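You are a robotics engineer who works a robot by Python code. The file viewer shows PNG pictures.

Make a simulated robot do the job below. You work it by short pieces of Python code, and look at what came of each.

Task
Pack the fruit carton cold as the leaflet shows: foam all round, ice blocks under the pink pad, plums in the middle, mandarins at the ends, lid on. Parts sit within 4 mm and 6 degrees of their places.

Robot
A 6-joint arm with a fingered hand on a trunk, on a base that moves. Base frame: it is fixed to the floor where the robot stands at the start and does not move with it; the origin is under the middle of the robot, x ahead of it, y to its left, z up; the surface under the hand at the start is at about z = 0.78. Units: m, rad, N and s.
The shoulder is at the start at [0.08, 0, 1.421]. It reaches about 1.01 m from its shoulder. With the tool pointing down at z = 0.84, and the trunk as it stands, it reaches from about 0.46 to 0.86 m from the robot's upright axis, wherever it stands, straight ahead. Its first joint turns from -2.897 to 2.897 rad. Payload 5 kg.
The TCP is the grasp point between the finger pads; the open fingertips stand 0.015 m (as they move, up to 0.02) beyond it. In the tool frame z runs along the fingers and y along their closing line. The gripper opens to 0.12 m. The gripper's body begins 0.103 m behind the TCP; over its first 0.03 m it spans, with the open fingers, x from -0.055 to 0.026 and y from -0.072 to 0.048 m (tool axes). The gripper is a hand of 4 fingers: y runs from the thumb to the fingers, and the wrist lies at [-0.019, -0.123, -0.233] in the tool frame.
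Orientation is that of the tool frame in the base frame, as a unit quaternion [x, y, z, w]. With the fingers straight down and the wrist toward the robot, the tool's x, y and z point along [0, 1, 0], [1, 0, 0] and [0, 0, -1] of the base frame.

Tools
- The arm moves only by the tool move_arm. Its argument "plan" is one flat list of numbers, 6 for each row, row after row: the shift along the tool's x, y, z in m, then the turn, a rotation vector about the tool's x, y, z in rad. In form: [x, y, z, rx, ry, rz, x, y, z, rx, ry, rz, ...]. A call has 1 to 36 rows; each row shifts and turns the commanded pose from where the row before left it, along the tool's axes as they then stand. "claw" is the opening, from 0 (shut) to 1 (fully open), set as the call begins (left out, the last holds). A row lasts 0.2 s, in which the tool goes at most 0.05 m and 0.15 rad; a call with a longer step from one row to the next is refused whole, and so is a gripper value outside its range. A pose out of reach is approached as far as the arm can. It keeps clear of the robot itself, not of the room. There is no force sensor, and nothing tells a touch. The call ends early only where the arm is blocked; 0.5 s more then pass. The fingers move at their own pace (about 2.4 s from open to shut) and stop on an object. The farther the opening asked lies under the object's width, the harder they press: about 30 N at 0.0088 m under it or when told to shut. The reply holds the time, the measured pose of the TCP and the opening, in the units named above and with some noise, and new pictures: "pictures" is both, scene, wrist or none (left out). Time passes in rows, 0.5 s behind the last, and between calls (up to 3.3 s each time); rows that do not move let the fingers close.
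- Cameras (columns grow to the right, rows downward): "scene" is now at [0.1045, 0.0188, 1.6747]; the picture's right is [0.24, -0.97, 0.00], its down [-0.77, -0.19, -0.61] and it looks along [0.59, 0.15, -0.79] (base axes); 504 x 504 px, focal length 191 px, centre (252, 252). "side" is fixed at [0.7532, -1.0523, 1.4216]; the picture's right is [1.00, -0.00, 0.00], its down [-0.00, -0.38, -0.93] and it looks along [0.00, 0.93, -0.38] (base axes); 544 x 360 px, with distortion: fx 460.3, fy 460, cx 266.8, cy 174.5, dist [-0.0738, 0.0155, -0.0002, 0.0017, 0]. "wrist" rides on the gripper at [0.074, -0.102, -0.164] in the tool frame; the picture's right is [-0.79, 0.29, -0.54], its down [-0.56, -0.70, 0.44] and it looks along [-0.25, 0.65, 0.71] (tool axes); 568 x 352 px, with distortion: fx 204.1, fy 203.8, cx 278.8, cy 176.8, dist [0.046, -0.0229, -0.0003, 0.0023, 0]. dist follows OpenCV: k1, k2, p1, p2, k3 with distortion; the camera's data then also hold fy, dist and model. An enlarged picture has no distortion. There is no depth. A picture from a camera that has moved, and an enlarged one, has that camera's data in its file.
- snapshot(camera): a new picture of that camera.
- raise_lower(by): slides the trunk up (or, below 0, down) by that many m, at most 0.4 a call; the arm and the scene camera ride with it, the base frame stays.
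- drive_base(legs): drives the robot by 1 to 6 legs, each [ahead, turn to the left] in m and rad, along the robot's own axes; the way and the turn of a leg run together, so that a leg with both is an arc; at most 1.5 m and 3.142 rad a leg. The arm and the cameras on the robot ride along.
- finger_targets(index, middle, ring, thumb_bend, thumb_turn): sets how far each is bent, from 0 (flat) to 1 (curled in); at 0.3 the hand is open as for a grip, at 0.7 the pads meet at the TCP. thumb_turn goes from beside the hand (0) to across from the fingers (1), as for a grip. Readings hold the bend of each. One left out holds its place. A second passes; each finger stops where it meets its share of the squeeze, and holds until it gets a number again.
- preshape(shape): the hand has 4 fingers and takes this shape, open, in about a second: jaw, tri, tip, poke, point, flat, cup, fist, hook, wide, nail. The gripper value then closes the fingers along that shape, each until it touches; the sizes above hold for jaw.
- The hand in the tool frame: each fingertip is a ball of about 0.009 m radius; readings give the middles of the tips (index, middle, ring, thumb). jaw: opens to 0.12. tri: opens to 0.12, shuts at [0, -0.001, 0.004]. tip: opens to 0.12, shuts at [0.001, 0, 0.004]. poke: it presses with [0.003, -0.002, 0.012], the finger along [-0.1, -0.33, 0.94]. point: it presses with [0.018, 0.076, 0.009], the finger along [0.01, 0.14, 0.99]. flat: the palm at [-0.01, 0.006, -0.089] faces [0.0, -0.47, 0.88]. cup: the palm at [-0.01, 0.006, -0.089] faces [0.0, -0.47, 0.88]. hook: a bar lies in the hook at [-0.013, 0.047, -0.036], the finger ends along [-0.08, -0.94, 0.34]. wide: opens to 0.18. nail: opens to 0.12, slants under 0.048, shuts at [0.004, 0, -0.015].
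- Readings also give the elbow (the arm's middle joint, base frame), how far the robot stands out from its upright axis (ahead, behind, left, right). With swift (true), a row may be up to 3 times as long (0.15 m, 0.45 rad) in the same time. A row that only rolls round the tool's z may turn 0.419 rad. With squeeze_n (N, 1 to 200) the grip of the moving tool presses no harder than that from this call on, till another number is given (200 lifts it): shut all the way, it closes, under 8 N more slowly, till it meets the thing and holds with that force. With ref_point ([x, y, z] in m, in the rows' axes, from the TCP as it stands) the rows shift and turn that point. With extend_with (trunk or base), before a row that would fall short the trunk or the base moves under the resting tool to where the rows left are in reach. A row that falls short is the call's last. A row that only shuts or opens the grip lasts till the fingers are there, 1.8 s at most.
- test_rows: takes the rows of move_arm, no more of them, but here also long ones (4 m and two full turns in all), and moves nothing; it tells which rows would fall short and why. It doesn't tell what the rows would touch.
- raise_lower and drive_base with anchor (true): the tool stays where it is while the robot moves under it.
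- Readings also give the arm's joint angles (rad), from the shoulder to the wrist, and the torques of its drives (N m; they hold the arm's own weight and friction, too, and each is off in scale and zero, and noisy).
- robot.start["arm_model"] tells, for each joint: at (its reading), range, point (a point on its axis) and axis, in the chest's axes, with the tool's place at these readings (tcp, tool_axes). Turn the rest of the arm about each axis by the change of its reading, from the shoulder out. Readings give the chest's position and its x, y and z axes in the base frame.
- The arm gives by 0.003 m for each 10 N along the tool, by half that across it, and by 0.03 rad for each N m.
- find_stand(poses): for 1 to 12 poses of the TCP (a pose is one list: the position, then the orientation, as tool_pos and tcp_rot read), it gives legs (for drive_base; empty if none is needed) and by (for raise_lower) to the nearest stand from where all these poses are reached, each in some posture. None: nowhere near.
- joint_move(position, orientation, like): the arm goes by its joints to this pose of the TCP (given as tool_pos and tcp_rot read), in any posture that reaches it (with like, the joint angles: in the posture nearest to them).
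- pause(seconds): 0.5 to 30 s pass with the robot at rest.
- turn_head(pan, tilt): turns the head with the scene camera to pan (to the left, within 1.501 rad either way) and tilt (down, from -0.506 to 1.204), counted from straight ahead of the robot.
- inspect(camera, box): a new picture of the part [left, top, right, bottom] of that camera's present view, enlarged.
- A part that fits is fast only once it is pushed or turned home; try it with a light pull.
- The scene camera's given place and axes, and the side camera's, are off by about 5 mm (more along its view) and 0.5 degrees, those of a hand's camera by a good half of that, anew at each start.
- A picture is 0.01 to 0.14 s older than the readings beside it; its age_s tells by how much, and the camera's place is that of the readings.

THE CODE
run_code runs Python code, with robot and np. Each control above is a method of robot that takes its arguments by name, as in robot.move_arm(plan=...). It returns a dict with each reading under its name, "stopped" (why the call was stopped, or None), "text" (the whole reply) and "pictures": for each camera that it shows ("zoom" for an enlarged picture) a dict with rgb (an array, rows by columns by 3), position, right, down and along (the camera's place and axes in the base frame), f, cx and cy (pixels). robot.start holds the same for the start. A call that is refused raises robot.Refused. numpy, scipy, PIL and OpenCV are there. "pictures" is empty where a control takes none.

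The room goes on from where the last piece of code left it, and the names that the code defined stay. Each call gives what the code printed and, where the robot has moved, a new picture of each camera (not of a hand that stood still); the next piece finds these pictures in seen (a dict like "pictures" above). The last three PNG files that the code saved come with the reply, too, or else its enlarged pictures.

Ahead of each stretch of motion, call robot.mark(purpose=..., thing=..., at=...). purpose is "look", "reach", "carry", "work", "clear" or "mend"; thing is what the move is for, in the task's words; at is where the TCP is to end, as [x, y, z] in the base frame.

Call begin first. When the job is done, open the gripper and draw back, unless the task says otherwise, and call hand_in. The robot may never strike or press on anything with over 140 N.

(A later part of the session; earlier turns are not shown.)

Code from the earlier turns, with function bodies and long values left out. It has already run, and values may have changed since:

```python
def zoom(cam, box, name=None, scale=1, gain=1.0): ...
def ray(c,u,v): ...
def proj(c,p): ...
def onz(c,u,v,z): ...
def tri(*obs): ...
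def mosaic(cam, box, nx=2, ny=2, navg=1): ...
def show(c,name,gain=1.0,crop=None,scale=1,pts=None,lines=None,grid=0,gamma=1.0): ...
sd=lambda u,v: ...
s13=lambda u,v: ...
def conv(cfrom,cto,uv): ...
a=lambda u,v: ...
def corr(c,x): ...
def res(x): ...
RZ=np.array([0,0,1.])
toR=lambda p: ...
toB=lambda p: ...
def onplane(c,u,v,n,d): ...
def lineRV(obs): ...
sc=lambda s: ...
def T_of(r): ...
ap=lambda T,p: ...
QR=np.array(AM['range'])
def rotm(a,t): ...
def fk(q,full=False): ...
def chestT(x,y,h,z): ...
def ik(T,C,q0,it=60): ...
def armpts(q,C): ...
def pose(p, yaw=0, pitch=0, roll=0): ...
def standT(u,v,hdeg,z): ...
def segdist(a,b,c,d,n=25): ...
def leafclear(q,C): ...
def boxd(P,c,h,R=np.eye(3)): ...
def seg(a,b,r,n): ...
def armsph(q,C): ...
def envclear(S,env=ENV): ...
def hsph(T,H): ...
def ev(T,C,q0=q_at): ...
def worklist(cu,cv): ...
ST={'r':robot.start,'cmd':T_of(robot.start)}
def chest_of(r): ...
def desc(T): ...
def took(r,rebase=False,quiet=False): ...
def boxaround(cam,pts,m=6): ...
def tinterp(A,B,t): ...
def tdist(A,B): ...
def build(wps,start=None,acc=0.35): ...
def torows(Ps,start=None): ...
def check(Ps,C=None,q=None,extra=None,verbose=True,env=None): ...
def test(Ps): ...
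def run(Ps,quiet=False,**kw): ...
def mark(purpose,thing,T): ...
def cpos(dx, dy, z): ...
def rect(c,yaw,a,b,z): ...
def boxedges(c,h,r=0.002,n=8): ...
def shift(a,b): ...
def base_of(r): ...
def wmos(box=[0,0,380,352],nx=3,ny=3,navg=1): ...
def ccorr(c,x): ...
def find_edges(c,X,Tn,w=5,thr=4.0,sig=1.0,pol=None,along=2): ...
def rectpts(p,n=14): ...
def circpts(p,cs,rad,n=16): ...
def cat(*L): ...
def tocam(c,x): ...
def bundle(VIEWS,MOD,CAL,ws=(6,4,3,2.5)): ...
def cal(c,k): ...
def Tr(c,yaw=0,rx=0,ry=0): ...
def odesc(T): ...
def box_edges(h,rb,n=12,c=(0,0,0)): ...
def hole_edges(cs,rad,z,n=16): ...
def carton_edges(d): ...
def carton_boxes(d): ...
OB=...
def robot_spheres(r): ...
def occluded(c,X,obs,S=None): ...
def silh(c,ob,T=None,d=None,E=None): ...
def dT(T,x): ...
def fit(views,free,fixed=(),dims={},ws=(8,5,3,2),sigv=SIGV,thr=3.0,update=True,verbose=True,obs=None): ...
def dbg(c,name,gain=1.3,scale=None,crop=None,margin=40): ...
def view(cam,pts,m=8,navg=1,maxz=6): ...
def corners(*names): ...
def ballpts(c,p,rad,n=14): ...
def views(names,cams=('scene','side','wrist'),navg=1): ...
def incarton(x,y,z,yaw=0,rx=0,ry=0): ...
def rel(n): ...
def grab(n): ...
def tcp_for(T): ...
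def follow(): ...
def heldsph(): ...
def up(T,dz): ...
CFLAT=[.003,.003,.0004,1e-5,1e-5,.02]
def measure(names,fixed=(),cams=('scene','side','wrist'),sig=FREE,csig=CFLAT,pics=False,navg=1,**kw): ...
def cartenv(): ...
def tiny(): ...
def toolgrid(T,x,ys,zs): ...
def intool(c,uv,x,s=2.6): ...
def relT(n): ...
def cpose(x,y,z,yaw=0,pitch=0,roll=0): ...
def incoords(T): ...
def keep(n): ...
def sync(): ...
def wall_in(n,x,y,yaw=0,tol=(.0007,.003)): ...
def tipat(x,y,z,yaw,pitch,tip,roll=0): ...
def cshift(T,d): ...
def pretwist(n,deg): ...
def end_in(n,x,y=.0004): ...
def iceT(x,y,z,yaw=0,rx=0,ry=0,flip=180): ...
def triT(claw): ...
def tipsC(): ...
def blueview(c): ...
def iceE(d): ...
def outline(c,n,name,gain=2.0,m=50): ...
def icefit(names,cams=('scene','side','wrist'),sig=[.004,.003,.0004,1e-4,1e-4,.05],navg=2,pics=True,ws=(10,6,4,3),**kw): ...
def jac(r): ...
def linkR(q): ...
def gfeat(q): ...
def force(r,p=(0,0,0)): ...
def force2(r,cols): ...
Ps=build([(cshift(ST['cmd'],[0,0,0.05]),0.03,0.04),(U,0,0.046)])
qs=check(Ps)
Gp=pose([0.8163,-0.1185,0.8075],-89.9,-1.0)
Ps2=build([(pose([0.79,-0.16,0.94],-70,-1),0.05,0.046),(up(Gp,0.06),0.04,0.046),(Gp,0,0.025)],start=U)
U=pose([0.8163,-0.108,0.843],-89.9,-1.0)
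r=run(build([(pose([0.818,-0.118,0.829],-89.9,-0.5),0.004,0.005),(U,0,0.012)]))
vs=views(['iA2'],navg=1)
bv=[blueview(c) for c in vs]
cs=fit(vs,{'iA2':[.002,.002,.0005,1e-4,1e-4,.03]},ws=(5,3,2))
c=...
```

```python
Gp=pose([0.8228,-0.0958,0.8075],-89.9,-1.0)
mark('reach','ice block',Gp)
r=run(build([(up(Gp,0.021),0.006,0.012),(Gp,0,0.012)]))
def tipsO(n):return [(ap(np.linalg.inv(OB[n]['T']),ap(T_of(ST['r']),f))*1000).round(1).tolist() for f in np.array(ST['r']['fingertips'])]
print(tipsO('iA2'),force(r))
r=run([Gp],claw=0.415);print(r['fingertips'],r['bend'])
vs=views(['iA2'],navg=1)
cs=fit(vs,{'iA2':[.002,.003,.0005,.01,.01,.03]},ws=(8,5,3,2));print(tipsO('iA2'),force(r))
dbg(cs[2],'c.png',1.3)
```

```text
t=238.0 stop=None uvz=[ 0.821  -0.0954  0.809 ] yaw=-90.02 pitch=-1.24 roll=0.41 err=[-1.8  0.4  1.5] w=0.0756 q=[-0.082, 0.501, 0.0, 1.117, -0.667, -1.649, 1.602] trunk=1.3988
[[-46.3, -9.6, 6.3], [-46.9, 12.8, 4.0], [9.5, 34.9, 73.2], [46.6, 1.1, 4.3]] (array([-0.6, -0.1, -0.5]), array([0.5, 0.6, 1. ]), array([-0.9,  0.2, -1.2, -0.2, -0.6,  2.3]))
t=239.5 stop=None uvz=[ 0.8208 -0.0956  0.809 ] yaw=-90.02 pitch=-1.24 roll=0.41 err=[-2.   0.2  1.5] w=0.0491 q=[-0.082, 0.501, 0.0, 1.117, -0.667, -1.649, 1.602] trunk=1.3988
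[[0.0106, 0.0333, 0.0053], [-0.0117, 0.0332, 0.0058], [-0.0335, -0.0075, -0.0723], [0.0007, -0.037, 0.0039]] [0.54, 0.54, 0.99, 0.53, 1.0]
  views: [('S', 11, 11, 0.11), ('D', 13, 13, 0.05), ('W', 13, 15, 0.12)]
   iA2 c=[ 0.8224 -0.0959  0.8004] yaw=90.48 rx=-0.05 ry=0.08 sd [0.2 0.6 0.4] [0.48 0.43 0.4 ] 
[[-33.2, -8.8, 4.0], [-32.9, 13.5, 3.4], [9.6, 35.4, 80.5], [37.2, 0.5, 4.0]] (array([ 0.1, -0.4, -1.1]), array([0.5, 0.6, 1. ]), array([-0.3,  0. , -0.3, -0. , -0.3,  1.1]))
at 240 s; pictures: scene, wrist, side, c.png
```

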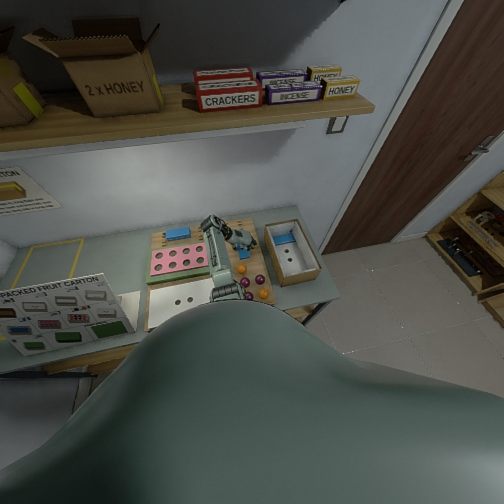

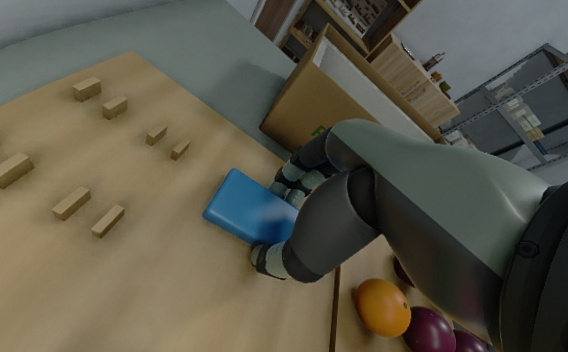

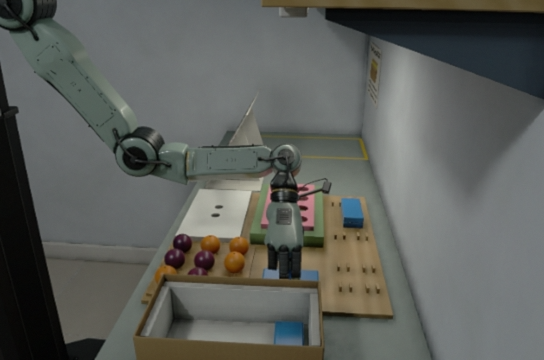

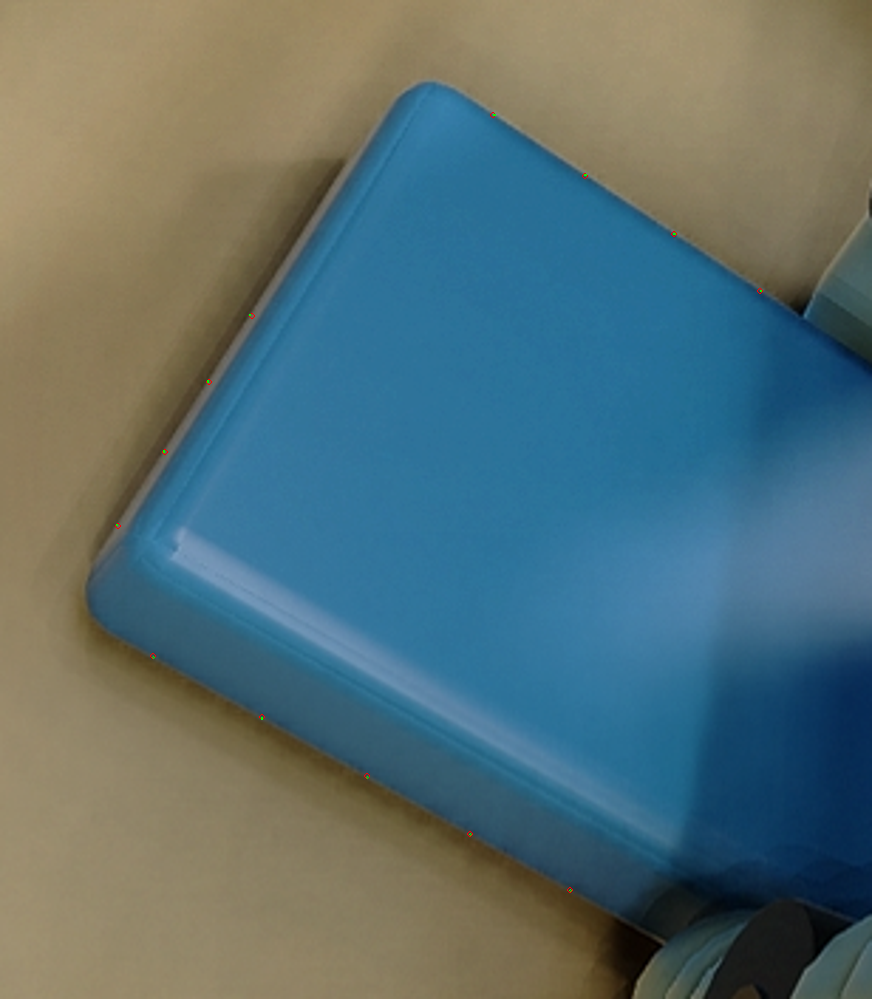

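```python
grab('iA2')
Hh=tcp_for(iceT(-0.066,0,0.136));print(desc(Hh))
Ps=build([(up(ST['cmd'],0.14),0.04,0.04),(up(Hh,0.03),0.025,0.046),(Hh,0,0.03)])
qs=check(Ps,extra=heldsph())
Dn=tcp_for(iceT(-0.068,0,0.028));check(build([(Dn,0,.03)],start=Hh),q=qs[-1],extra=heldsph())
mark('carry','ice block',Dn)
r=run(Ps);follow();print(r['fingertips'])
cs=measure(['iA2'],pics=False,sig=[.003,.003,.003,.05,.05,.03]);dbg(cs[1],'b.png')
print(tipsO('iA2'))
cs=icefit(['iA1'],pics=False,sig=[.002,.002,.0004,1e-4,1e-4,.02],ws=(5,3))
```

```text
uvz=[ 0.6646 -0.3226  0.9226] yaw=0.86 pitch=-0.92 roll=-0.05
rows=18 ikerr=0.0000 elbow=[1.14,2.01] wrist=-1.90 j7=[-0.70,1.58] sh=0.20 {'table': 0.02, 'parts': -0.027, 'cw0': 0.058, 'cw2': 0.025, 'cw3': 0.024}
rows=6 ikerr=0.0000 elbow=[1.61,1.82] wrist=-1.59 j7=[-0.84,-0.71] sh=0.19 {'table': 0.016, 'parts': 0.064, 'cw0': 0.04, 'cw2': 0.021, 'cw3': 0.021}
t=243.7 stop=None uvz=[ 0.6617 -0.3221  0.9249] yaw=0.66 pitch=-0.98 roll=-0.12 err=[-2.9  0.6  2.3] w=0.0514 q=[0.82, 0.25, 0.0, 1.857, 0.478, -1.618, -0.7] trunk=1.3988
[[0.0106, 0.0333, 0.0053], [-0.0104, 0.0331, 0.0039], [-0.0329, -0.0061, -0.076], [0.0013, -0.0383, 0.0032]]
  views: [('S', 95, 97, 0.14), ('D', 81, 125, 0.15), ('W', 75, 96, 0.26)]
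   iA2 c=[ 0.6595 -0.3223  0.9166] yaw=-179.10 rx=0.30 ry=-0.64 sd [0.2 0.4 0.4] [0.53 0.75 0.28] 
   carton c=[ 0.7306 -0.3221  0.7798] yaw=1.32 rx=0.00 ry=0.00 sd [0.1 0.3 0.2] [0.   0.   0.05] 
   rel iA2 xyz(mm)=[-71.1   1.4 136.8] yaw=179.58 rx=0.30 ry=-0.64
[[-35.6, -10.6, 4.0], [-35.3, 10.4, 5.3], [6.3, 33.0, 84.0], [36.1, -1.6, 4.0]]
  views: [('S', 53, 54, 0.41), ('D', 40, 40, 0.26), ('W', 40, 41, 0.36)]
   iA1 c=[ 0.8292 -0.3227  0.8079] yaw=-177.85 rx=-0.00 ry=-0.00 sd [0.2 0.4 0.2] [0.01 0.01 0.24] 
   carton c=[ 0.7306 -0.3222  0.7799] yaw=1.32 rx=0.00 ry=0.00
   rel iA1 xyz(mm)=[98.5 -2.8 28. ] yaw=-179.16 rx=-0.00 ry=-0.00
at 244 s; pictures: scene, wrist, side, b.png
```

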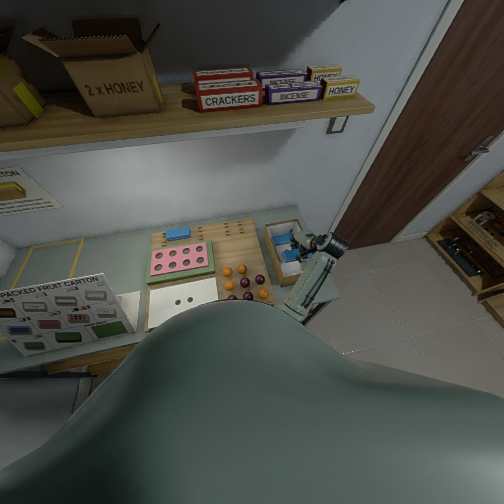

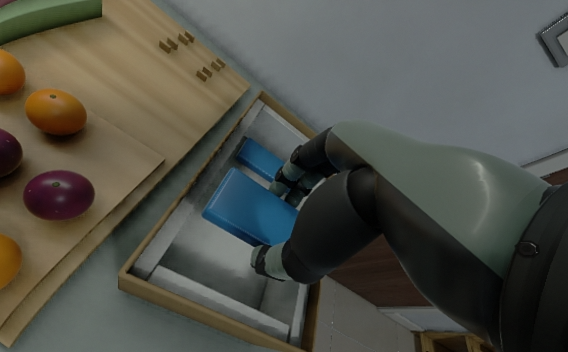

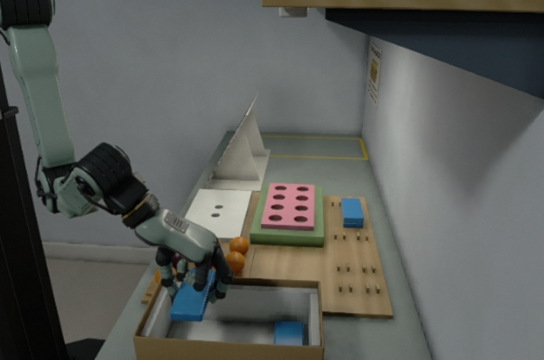

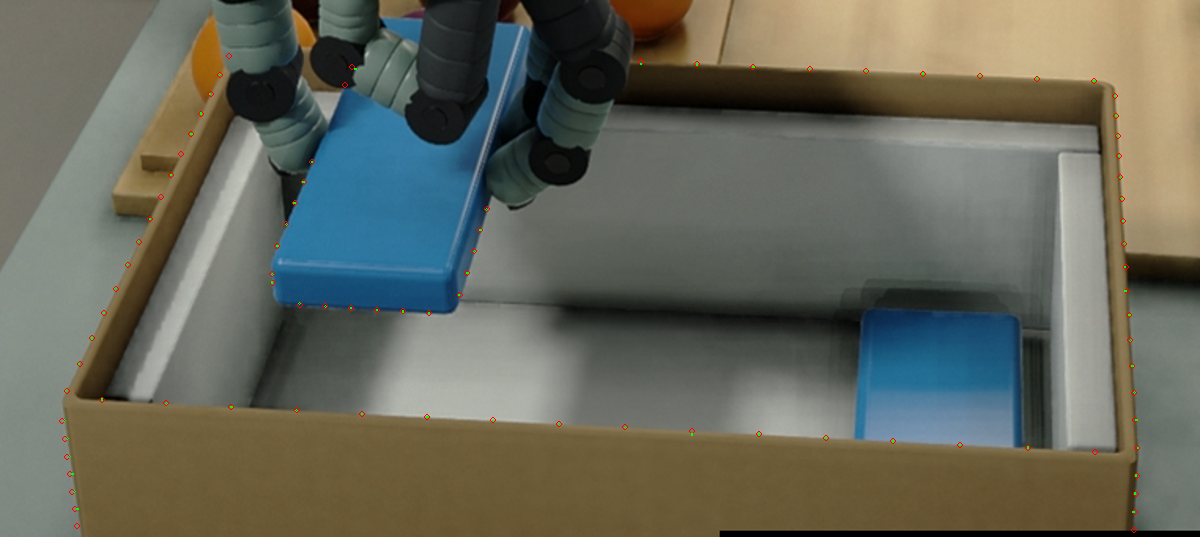

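```python
vs=views(['iA1','carton'],navg=4);cs=fit(vs,{'carton':CFLAT},verbose=True)
Z={k:(1e-5,1e-5) for k in 'SDW'}
OB['iA1']['k']='ice'
c2=fit(cs,{'iA1':[.002,.002,.0003,1e-4,1e-4,.02]},sigv=Z,ws=(3,2,2));print(rel('iA1'))
OB['iA1']['k']='box'
for c,n in zip(c2,'abc'):dbg(c,n+'.png',1.6,margin=40,scale=3.5)
```

```text
views: [('S', 79, 79, 0.21), ('D', 63, 105, 0.15), ('W', 61, 86, 0.23)]
   carton c=[ 0.7306 -0.3223  0.78  ] yaw=1.32 rx=0.00 ry=0.00 sd [0.1 0.3 0.2] [0.   0.   0.05] 
  views: [('S', 51, 51, 0.16), ('D', 40, 40, 0.59), ('W', 37, 39, 0.43)]
   iA1 c=[ 0.8292 -0.3224  0.8079] yaw=-178.08 rx=-0.00 ry=-0.00 sd [0.1 0.3 0.2] [0.01 0.01 0.19] 
xyz(mm)=[98.6 -2.4 27.9] yaw=-179.40 rx=-0.00 ry=-0.00
at 244 s; pictures: a.png, b.png, c.png
```

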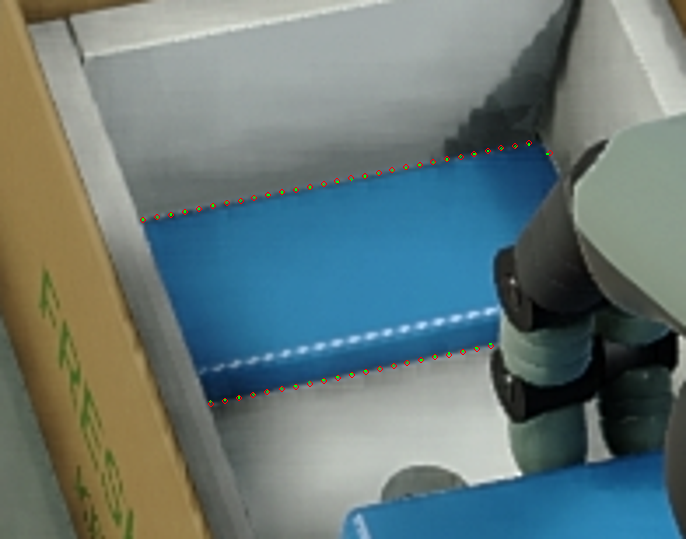

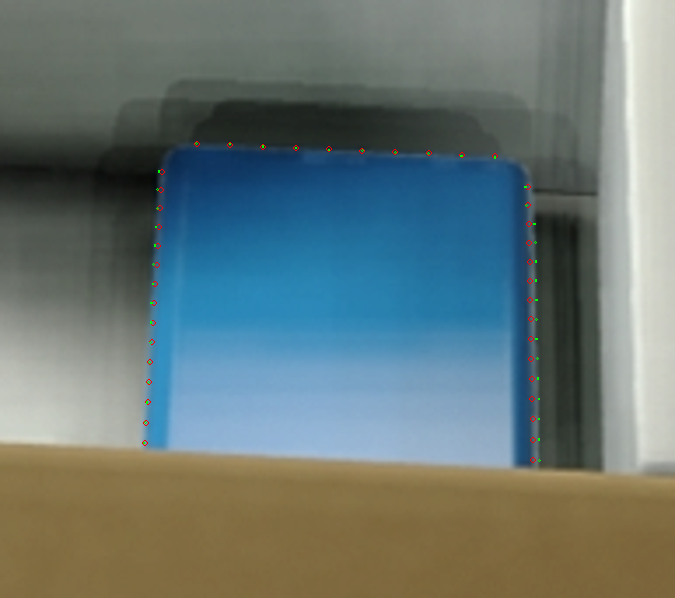

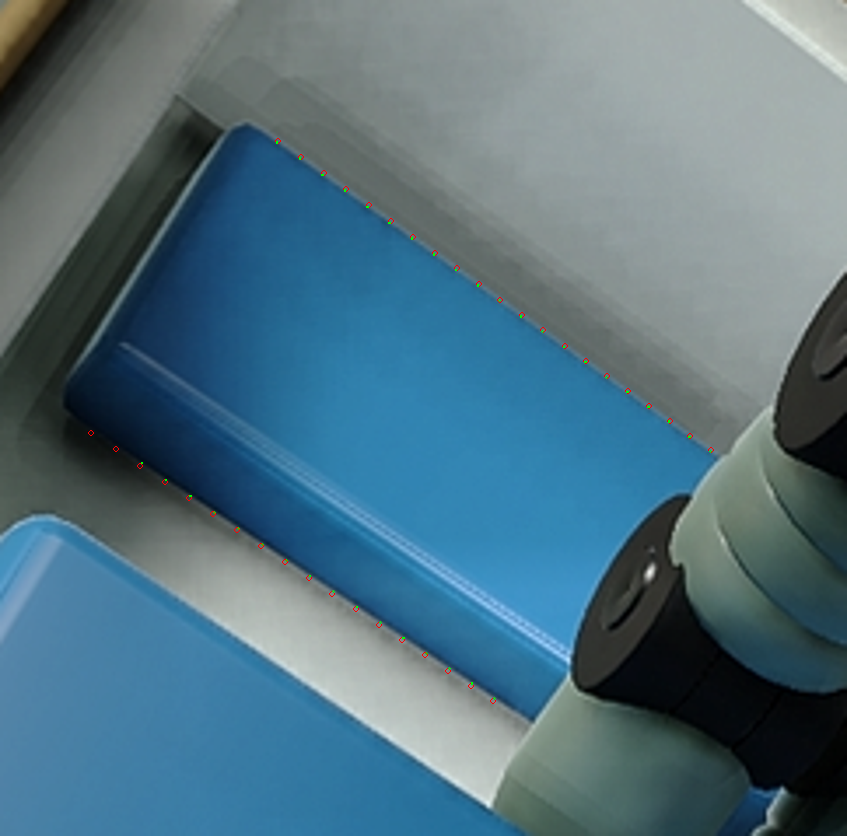

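```python
keep('iA1');grab('iA2');M=relT('iA2')
Dn=cshift(ST['cmd'],[-0.0685-M[0,3],0.0003-M[1,3],0.0284-M[2,3]]);Dn[:3,:3]=rotm(RZ,np.radians(0.4))@Dn[:3,:3]
mark('carry','ice block',Dn)
r=run(build([(up(Dn,0.012),0.005,0.035),(Dn,0,0.01)]));follow()
print(rel('iA2'),tipsC(),force(r))
vs=views(['iA2','carton'],navg=2);cs=fit(vs,{'carton':CFLAT})
OB['iA2']['k']='ice';c2=fit(cs,{'iA2':[.002,.002,.001,.01,.01,.02]},sigv=Z,ws=(6,4,3,2));print(rel('iA2'));OB['iA2']['k']='box'
dbg(c2[2],'c.png',1.6,margin=150);show(cs[1],'b.png',1.4)
# plan of the push
FP=lambda claw:np.array([0,0.0092+0.478*claw*0.12,0.005])
for x,cl in((-0.02,0.52),(-0.0625,0.3)):
    T=tipat(x,0,0.033,0,25,FP(cl));q,e,k,d=ev(T,chest_of(ST['r']),np.array(ST['r']['joint angles']));print(q.round(2),e,k,d)
```

```text
t=245.3 stop=None uvz=[ 0.6649 -0.3226  0.8164] yaw=0.66 pitch=-0.98 roll=-0.12 err=[-2.3  1.3  2. ] w=0.0514 q=[0.819, 0.188, 0.0, 1.611, 0.49, -1.347, -0.841] trunk=1.3989
xyz(mm)=[-68.5   0.3  28.4] yaw=179.98 rx=0.30 ry=-0.64 [[-33.6, 12.4, 32.2], [-32.7, -9.6, 33.1], [-73.5, -31.4, 112.3], [-103.9, 3.0, 32.5]] (array([-0.2,  0.4, -0.7]), array([0.9, 0.4, 1.2]), array([-1.3, -0.5,  1.3, -0.4, -0.1, -1.1]))
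  views: [('S', 83, 85, 0.18), ('D', 60, 102, 0.21), ('W', 60, 98, 0.04)]
   carton c=[ 0.7307 -0.322   0.7799] yaw=1.32 rx=0.00 ry=0.00 sd [0.1 0.3 0.2] [0.   0.   0.05] 
  views: [('S', 15, 19, 0.18), ('D', 1, 3, 0.16), ('W', 23, 24, 0.14)]
   iA2 c=[ 0.6623 -0.3236  0.808 ] yaw=-179.17 rx=0.46 ry=-0.85 sd [0.3 2.  0.5] [0.51 0.48 0.47] 
xyz(mm)=[-68.3   0.   28.1] yaw=179.50 rx=0.46 ry=-0.85
[ 0.64  0.44  0.    1.38  0.13 -1.66 -0.66] 1.1919602957196506e-07 cw2 0.035
[ 0.68  0.38  0.    1.47  0.14 -1.69 -0.69] 5.550319384520428e-08 cw2 0.034
at 245 s; pictures: scene, wrist, side, c.png, b.png
```

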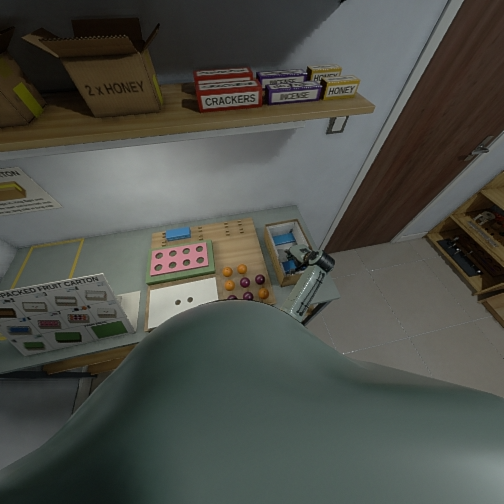

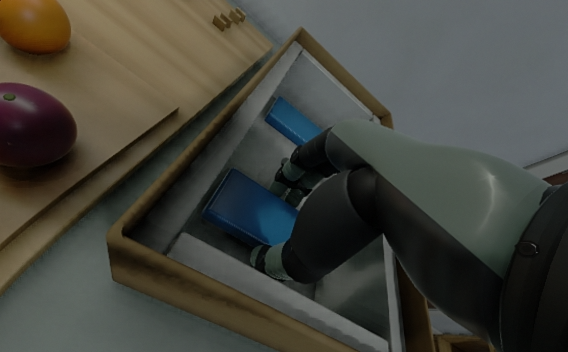

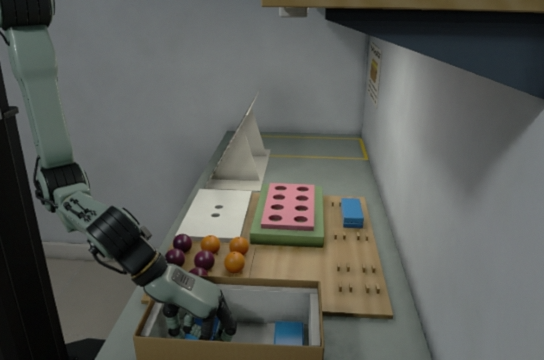

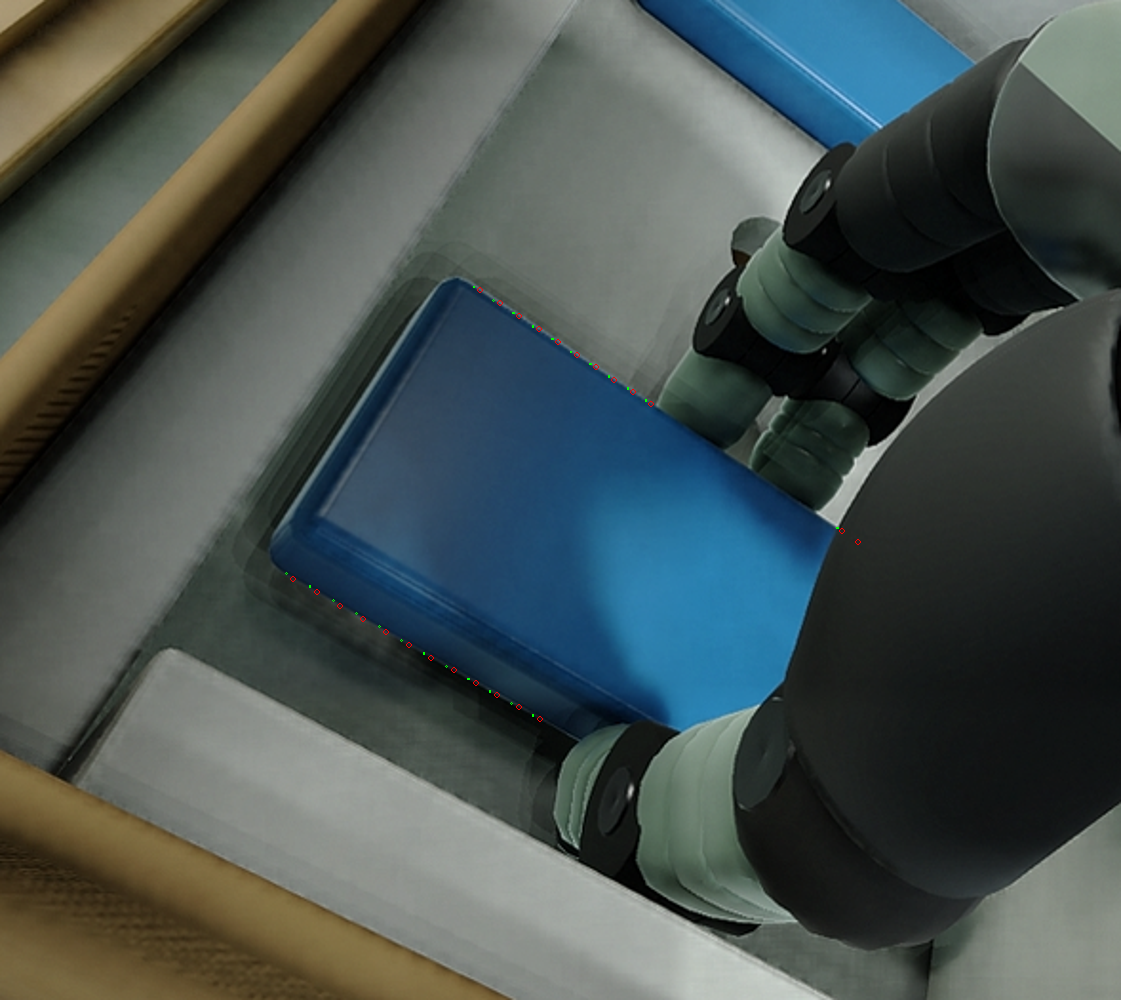

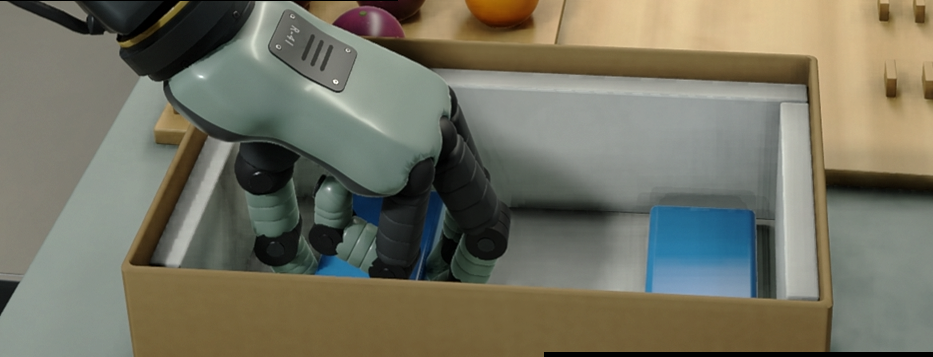

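```python
ST['held']=None
off=np.array([-0.0022,0.0012,0.002])
def tp(x,y,z,pitch,tip,yaw=0.5): return tipat(x-off[0],y-off[1],z-off[2],yaw,pitch,tip)
W1=tp(-0.0275,0,0.039,9,FP(0.52));W2=tp(-0.012,0,0.040,25,FP(0.52))
Ps=[ST['cmd']]+build([(W1,0.01,0.03),(W2,0,0.035)]);qs=check(Ps)
W3=tp(-0.026,0,0.034,25,FP(0.3));W4=tp(-0.0600,0,0.0335,25,FP(0.3))
Ps2=[tinterp(W2,W3,t) for t in(.15,.55,1)]+build([(W4,0,0.007)],start=W3,acc=0.05);check(Ps2,q=qs[-1])
mark('work','ice block',W4)
r=run(Ps,claw=0.52);print(tipsC())
r=run(Ps2,claw=0.30);print(tipsC(),r['fingertips'],force(r))
OB['iA2']['T']=iceT(-0.097,0,0.028)
cs=icefit(['iA2'],sig=[.004,.002,.0004,1e-4,1e-4,.05])
```

```text
rows=8 ikerr=0.0000 elbow=[1.36,1.60] wrist=-1.66 j7=[-0.85,-0.66] sh=0.20 {'cw0': 0.042, 'cw2': 0.035, 'cw3': 0.065}
rows=9 ikerr=0.0000 elbow=[1.34,1.45] wrist=-1.68 j7=[-0.69,-0.66] sh=0.39 {'cw2': 0.033, 'cw3': 0.065}
t=248.2 stop=None uvz=[ 0.6843 -0.324   0.8403] yaw=1.48 pitch=24.82 roll=-0.24 err=[-3.4  0.6  1.4] w=0.0622 q=[0.637, 0.457, 0.0, 1.379, 0.129, -1.665, -0.654] trunk=1.3988
[[-11.8, 11.3, 39.3], [-12.1, -11.8, 38.9], [-25.8, -33.8, 124.2], [-86.2, -0.8, 74.9]]
t=250.4 stop=None uvz=[ 0.6486 -0.3242  0.8291] yaw=1.55 pitch=24.76 roll=-0.31 err=[-2.5  1.1  2. ] w=0.0368 q=[0.681, 0.38, 0.0, 1.468, 0.138, -1.682, -0.693] trunk=1.3988
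[[-59.8, 10.5, 33.7], [-60.6, -11.0, 33.6], [-62.6, -32.4, 113.2], [-108.5, -1.1, 59.1]] [[0.0107, 0.0268, 0.0047], [-0.0108, 0.026, 0.0053], [-0.0326, -0.0092, -0.066], [-0.0008, -0.0282, 0.0021]] (array([ 2.1, -0.1, -4.1]), array([0.5, 0.4, 1.2]), array([-0.8,  0.5, -0.4, -0.5, -0. ,  0.6]))
  views: [('S', 6, 7, 0.45), ('D', 6, 6, 0.37), ('W', 40, 44, 0.18)]
   iA2 c=[ 0.6355 -0.3232  0.8076] yaw=-179.87 rx=-0.00 ry=-0.00 sd [0.1 0.7 0.3] [0.01 0.01 0.19] 
   carton c=[ 0.7306 -0.322   0.7798] yaw=1.27 rx=0.00 ry=0.00
   rel iA2 xyz(mm)=[-95.1   0.9  27.7] yaw=178.86 rx=0.00 ry=-0.00
at 250 s; pictures: scene, wrist, side, a.png, b.png, c.png
```

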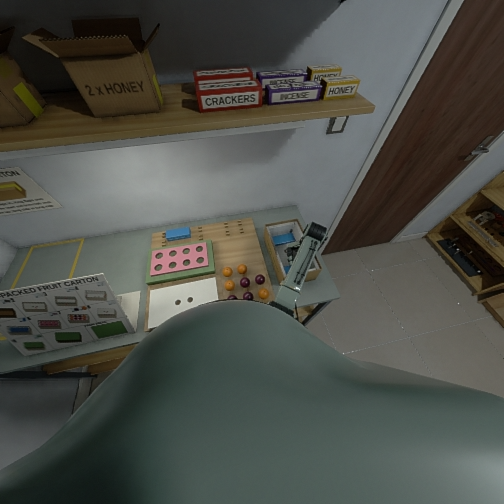

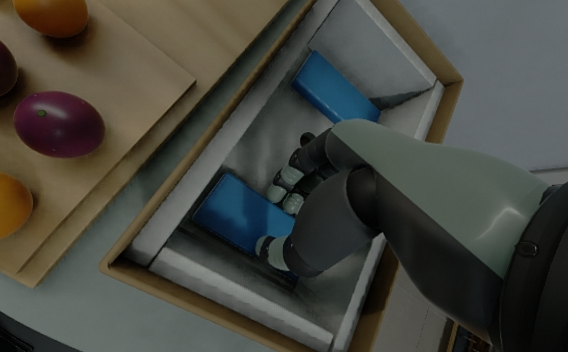

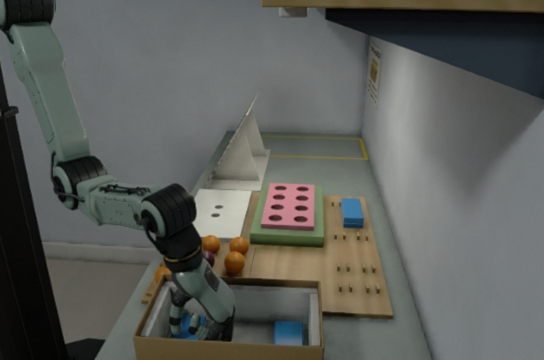

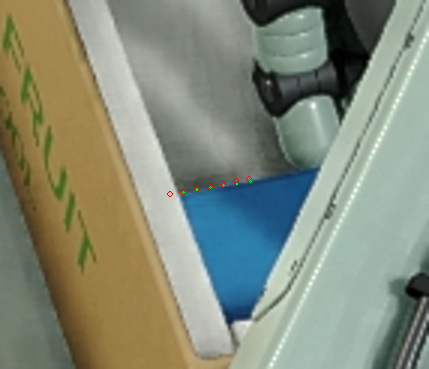

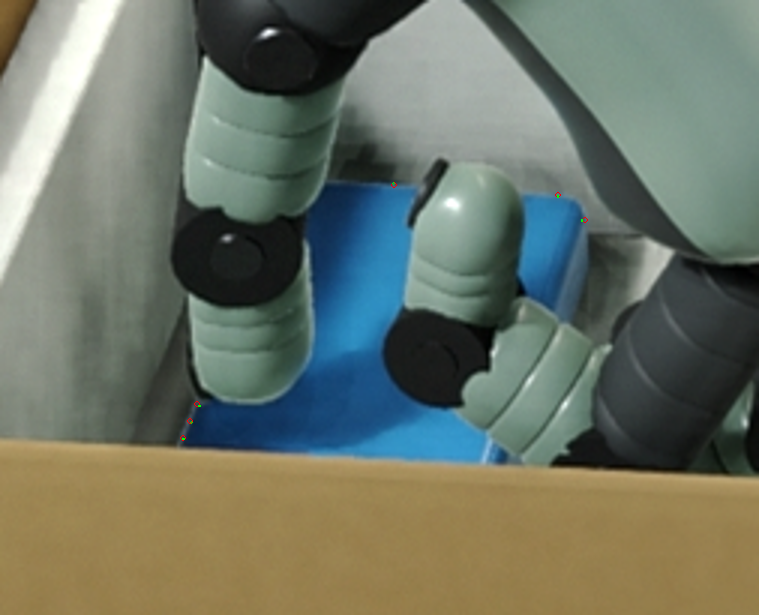

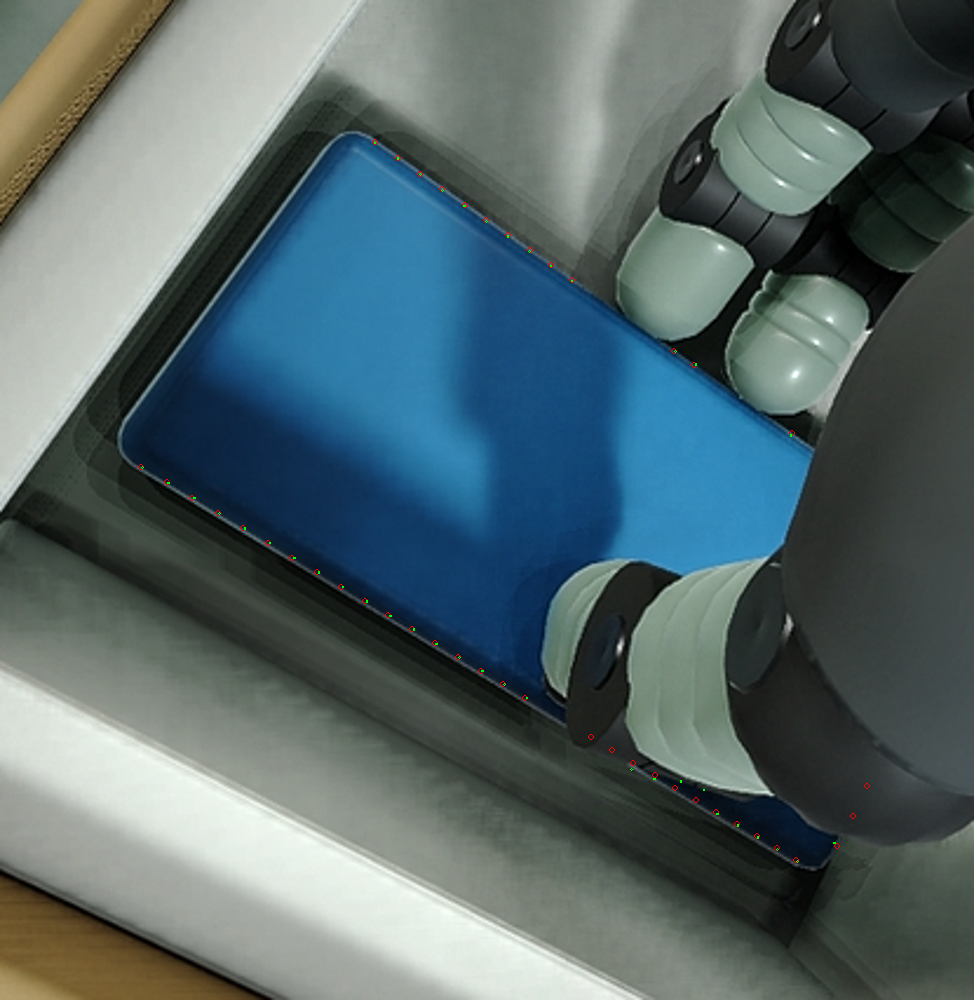

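```python
q0=np.array(ST['r']['joint angles']);C=chest_of(ST['r'])
for dz in(0,-0.03,-0.05,-0.07,-0.1):
    C2=C.copy();C2[2,3]+=dz;print('dz',dz)
    for nm,T in(('B1',pose([0.984,0.235,0.825],0,-1)),('B2',pose([0.986,0.235,0.807],0,-1)),('Bh',pose([0.984,0.235,0.885],0,-1)),('mid',cpose(-0.033,0,0.05,0,-1)),('midh',cpose(-0.033,0,0.17,0,-1))):
        q,e,k,d=ev(T,C2);print('  ',nm,q.round(2),round(e,4),k,d)
print(QR.round(2))
```

```text
dz 0
   B1 [-0.36  0.93  0.    0.36 -0.33 -0.68  0.54] 0.0 parts 0.054
   B2 [-0.35  0.94  0.    0.3  -0.33 -0.63  0.54] 0.0245 parts 0.036
   Bh [-0.36  0.83  0.    0.75 -0.26 -0.96  0.42] 0.0 wall 0.062
   mid [ 0.77  0.25  0.    1.56  0.47 -1.35 -0.8 ] 0.0 cw2 0.042
   midh [ 0.77  0.34  0.    1.81  0.46 -1.64 -0.65] 0.0 cw2 0.141
dz -0.03
   B1 [-0.36  0.85  0.    0.62 -0.28 -0.85  0.46] 0.0 parts 0.054
   B2 [-0.35  0.9   0.    0.46 -0.31 -0.75  0.5 ] 0.0 parts 0.036
   Bh [-0.36  0.82  0.    0.86 -0.24 -1.05  0.4 ] 0.0 wall 0.062
   mid [ 0.77  0.27  0.    1.64  0.46 -1.42 -0.76] 0.0 cw2 0.042
   midh [ 0.77  0.38  0.    1.85  0.46 -1.71 -0.61] 0.0 cw2 0.141
dz -0.05
   B1 [-0.36  0.83  0.    0.71 -0.26 -0.93  0.43] 0.0 parts 0.054
   B2 [-0.35  0.86  0.    0.6  -0.28 -0.85  0.46] 0.0 parts 0.036
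   Bh [-0.36  0.82  0.    0.91 -0.23 -1.11  0.38] 0.0 wall 0.062
   mid [ 0.77  0.28  0.    1.68  0.46 -1.47 -0.73] 0.0 cw2 0.042
   midh [ 0.77  0.4   0.    1.87  0.47 -1.76 -0.59] 0.0 parts 0.135
dz -0.07
   B1 [-0.36  0.82  0.    0.79 -0.25 -0.99  0.41] 0.0 parts 0.054
   B2 [-0.35  0.84  0.    0.7  -0.26 -0.93  0.43] 0.0 parts 0.036
   Bh [-0.36  0.82  0.    0.96 -0.23 -1.16  0.37] 0.0 wall 0.062
   mid [ 0.77  0.29  0.    1.72  0.46 -1.52 -0.71] 0.0 cw2 0.042
   midh [ 0.77  0.43  0.    1.9   0.47 -1.8  -0.57] 0.0 parts 0.119
dz -0.1
   B1 [-0.36  0.82  0.    0.89 -0.24 -1.08  0.39] 0.0 parts 0.054
   B2 [-0.35  0.83  0.    0.82 -0.24 -1.02  0.4 ] 0.0 parts 0.036
   Bh [-0.36  0.84  0.    1.02 -0.22 -1.23  0.35] 0.0 wall 0.062
   mid [ 0.77  0.32  0.    1.77  0.46 -1.59 -0.67] 0.0 cw2 0.042
   midh [ 0.77  0.48  0.    1.93  0.48 -1.87 -0.53] 0.0 parts 0.097
[[-2.86  2.86]
 [-1.15  2.16]
 [ 0.    0.  ]
 [ 0.03  2.57]
 [-2.86  2.86]
 [-2.01  2.01]
 [-3.    3.  ]]
at 250 s; pictures: none, as the robot has not moved
```

```python
W5=cshift(ST['cmd'],[-0.0045,0,0])
mark('work','ice block',W5)
Ps=[tinterp(ST['cmd'],W5,t) for t in(.45,.85,1)]
HB=pose([0.984,0.2345,0.945],0.2,-1)
Ps2=build([(cshift(W5,[0.012,0,0.012]),0.008,0.02),(cpose(-0.03,0.0,0.165,0,12),0.045,0.046),(pose([0.85,-0.02,0.97],0,0),0.1,0.046),(HB,0,0.046)],start=W5)
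check(Ps+Ps2)
r=run(Ps)
OB['iA2']['T']=iceT(-0.099,0.0008,0.028,-1)
cs=icefit(['iA2'],sig=[.003,.002,.0004,1e-4,1e-4,.03],pics=False,ws=(6,4,3))
ok=abs(relT('iA2')[0,3]+0.0995)<0.0018
print('ok',ok)
if ok:
    keep('iA2')
    mark('reach','ice block',pose([0.984,0.2345,0.825],0.2,-1))
    r=run(Ps2)
    r=took(robot.raise_lower(by=-0.06));ST['cmd'][2,3]-=0.06;print(desc(ST['cmd']),toR(T_of(r)[:3,3]-ST['cmd'][:3,3]))
    for n in('iB1','iB2'):OB[n]['d']=np.array([0.055,0.1273,0.018,0.003])
    vs=views(['iB1','iB2'],navg=2)
    cs=fit(vs,{'iB1':[.003,.003,.0006,1e-4,1e-4,.02],'iB2':[.003,.003,.0006,1e-4,1e-4,.02]},ws=(8,5,3,2))
    for c,n in zip(cs,'abc'):dbg(c,n+'.png',1.3)
```

```text
rows=22 ikerr=0.0000 elbow=[0.94,1.83] wrist=-1.78 j7=[-0.70,0.37] sh=0.37 {'wall': 0.062, 'cw2': 0.033, 'cw3': 0.065}
t=251.4 stop=None uvz=[ 0.6447 -0.3246  0.8284] yaw=1.39 pitch=24.84 roll=-0.26 err=[-1.9  0.7  1.3] w=0.0366 q=[0.684, 0.372, 0.0, 1.482, 0.138, -1.688, -0.696] trunk=1.3988
  views: [('S', 5, 5, 0.57), ('D', 5, 5, 0.27), ('W', 43, 47, 0.19)]
   iA2 c=[ 0.6308 -0.3232  0.8075] yaw=-178.79 rx=-0.00 ry=-0.00 sd [0.1 0.9 0.3] [0.01 0.01 0.18] 
   carton c=[ 0.7306 -0.3219  0.7798] yaw=1.31 rx=0.00 ry=0.00
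   rel iA2 xyz(mm)=[-99.8   1.   27.7] yaw=179.90 rx=0.00 ry=-0.00
ok True
t=255.7 stop=None uvz=[0.985  0.2351 0.9451] yaw=0.17 pitch=-1.31 roll=-0.26 err=[1.  0.6 0.1] w=0.0384 q=[-0.356, 0.817, 0.0, 0.944, -0.234, -1.134, 0.372] trunk=1.3988
t=257.1 stop=None uvz=[0.9856 0.2354 0.8854] yaw=0.17 pitch=-1.31 roll=-0.26 err=[  1.6   0.9 -59.6] w=0.0384 q=[-0.356, 0.817, 0.0, 0.939, -0.234, -1.127, 0.372] trunk=1.3412
uvz=[0.984  0.2345 0.885 ] yaw=0.20 pitch=-1.00 roll=-0.00 [0.0016 0.0009 0.0004]
  views: [('S', 20, 21, 0.09), ('D', 61, 64, 0.28), ('W', 39, 39, 0.15)]
   iB1 c=[0.9847 0.2351 0.8177] yaw=0.23 rx=0.00 ry=0.00 sd [0.1 0.6 0.3] [0.01 0.01 0.13] 
   iB2 c=[0.985  0.2352 0.7991] yaw=0.18 rx=-0.00 ry=-0.00 sd [0.1 0.6 0.4] [0.01 0.01 0.16]
at 257 s; pictures: scene, wrist, side, a.png, b.png, c.png
```

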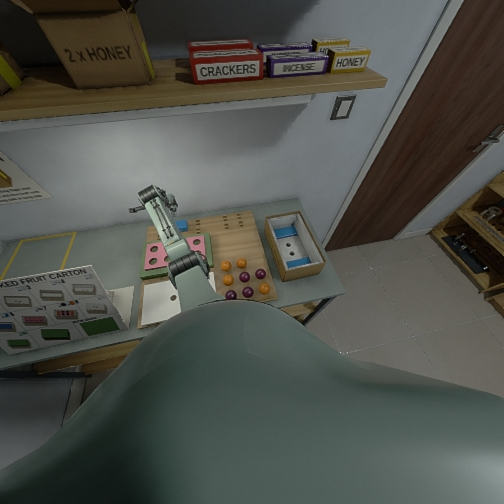

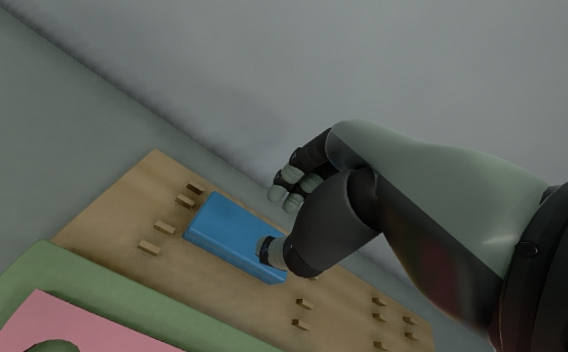

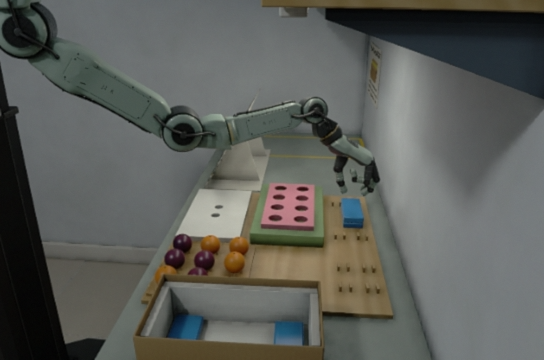

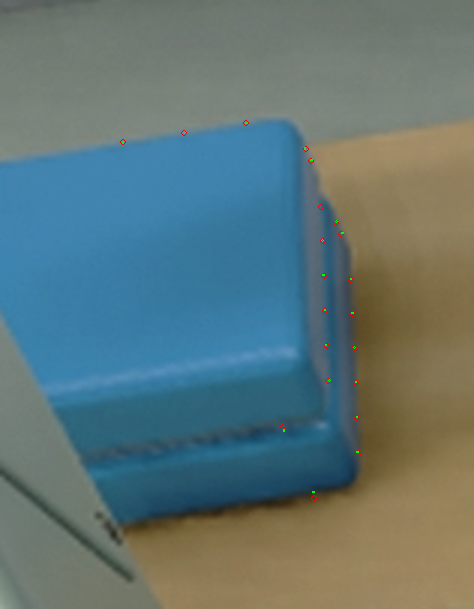

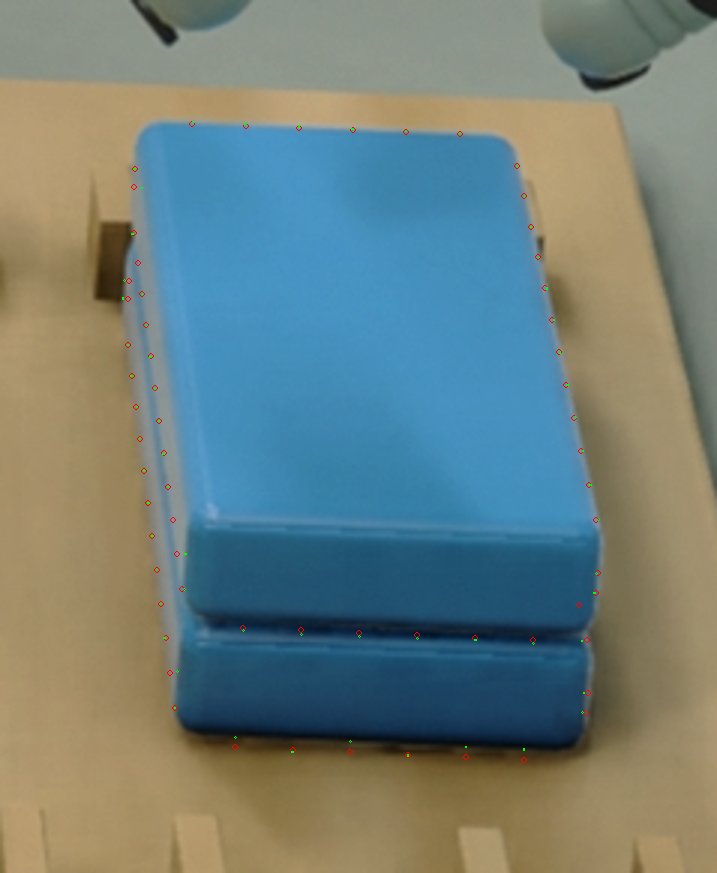

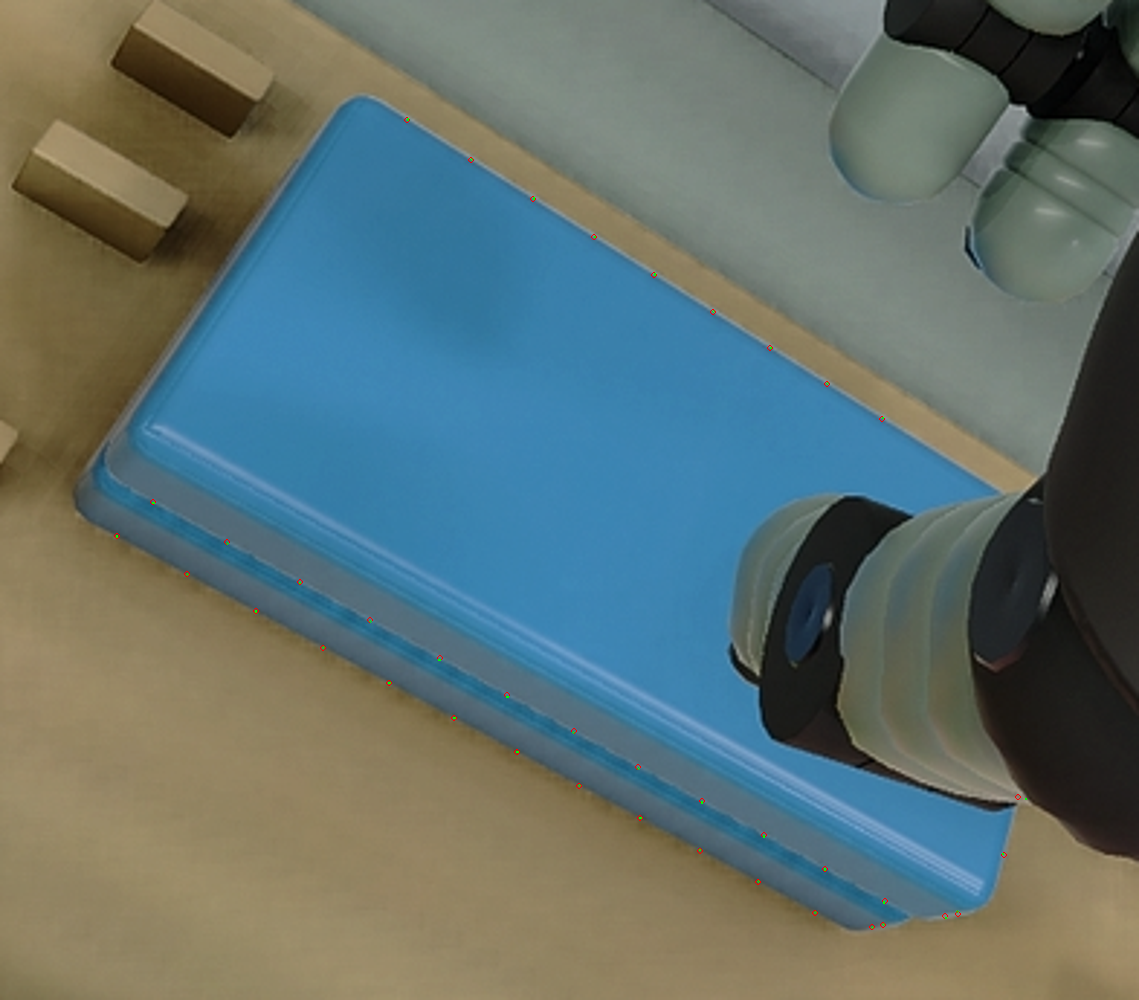

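```python
Gp=pose([0.9851,0.2345,0.8255],0.2,-1.0)
mark('reach','ice block',Gp)
r=run(build([(Gp,0,0.014)]),claw=0.62);print(tipsO('iB1'),force(r))
r=run([Gp],claw=0.415);print(r['fingertips'],r['bend'])
vs=views(['iB1'],navg=1)
cs=fit(vs,{'iB1':[.002,.002,.0005,.01,.01,.03]},ws=(8,5,3,2));print(tipsO('iB1'))
dbg(cs[1],'b.png',1.3,margin=150)
```

```text
t=258.4 stop=None uvz=[0.9874 0.235  0.8241] yaw=0.17 pitch=-1.31 roll=-0.26 err=[ 2.3  0.5 -1.4] w=0.0725 q=[-0.354, 0.826, 0.0, 0.747, -0.26, -0.951, 0.422] trunk=1.3412
[[48.7, 11.3, 3.0], [48.7, -10.2, 2.8], [-8.1, -32.4, 72.3], [-45.0, 0.0, 1.4]] (array([-1. , -0.3,  1.1]), array([1. , 0.4, 1.2]), array([-0. ,  0.6, -0.7, -0.5, -0.6,  2.4]))
t=259.7 stop=None uvz=[0.9875 0.235  0.8241] yaw=0.17 pitch=-1.31 roll=-0.26 err=[ 2.4  0.5 -1.4] w=0.0502 q=[-0.354, 0.824, 0.0, 0.749, -0.26, -0.949, 0.422] trunk=1.3412
[[0.0113, 0.0355, 0.0048], [-0.0103, 0.0358, 0.0035], [-0.0331, -0.0081, -0.0739], [-0.0002, -0.0343, 0.0028]] [0.52, 0.52, 0.99, 0.55, 1.0]
  views: [('S', 12, 12, 0.15), ('D', 19, 21, 0.18), ('W', 10, 10, 0.08)]
   iB1 c=[0.9885 0.2349 0.8177] yaw=-0.14 rx=0.40 ry=-0.15 sd [0.3 0.8 0.4] [0.22 0.46 0.32] 
[[34.5, 11.5, 2.2], [34.9, -10.0, 3.7], [-10.4, -32.2, 80.5], [-35.2, -0.3, 2.9]]
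at 260 s; pictures: scene, wrist, side, b.png
```

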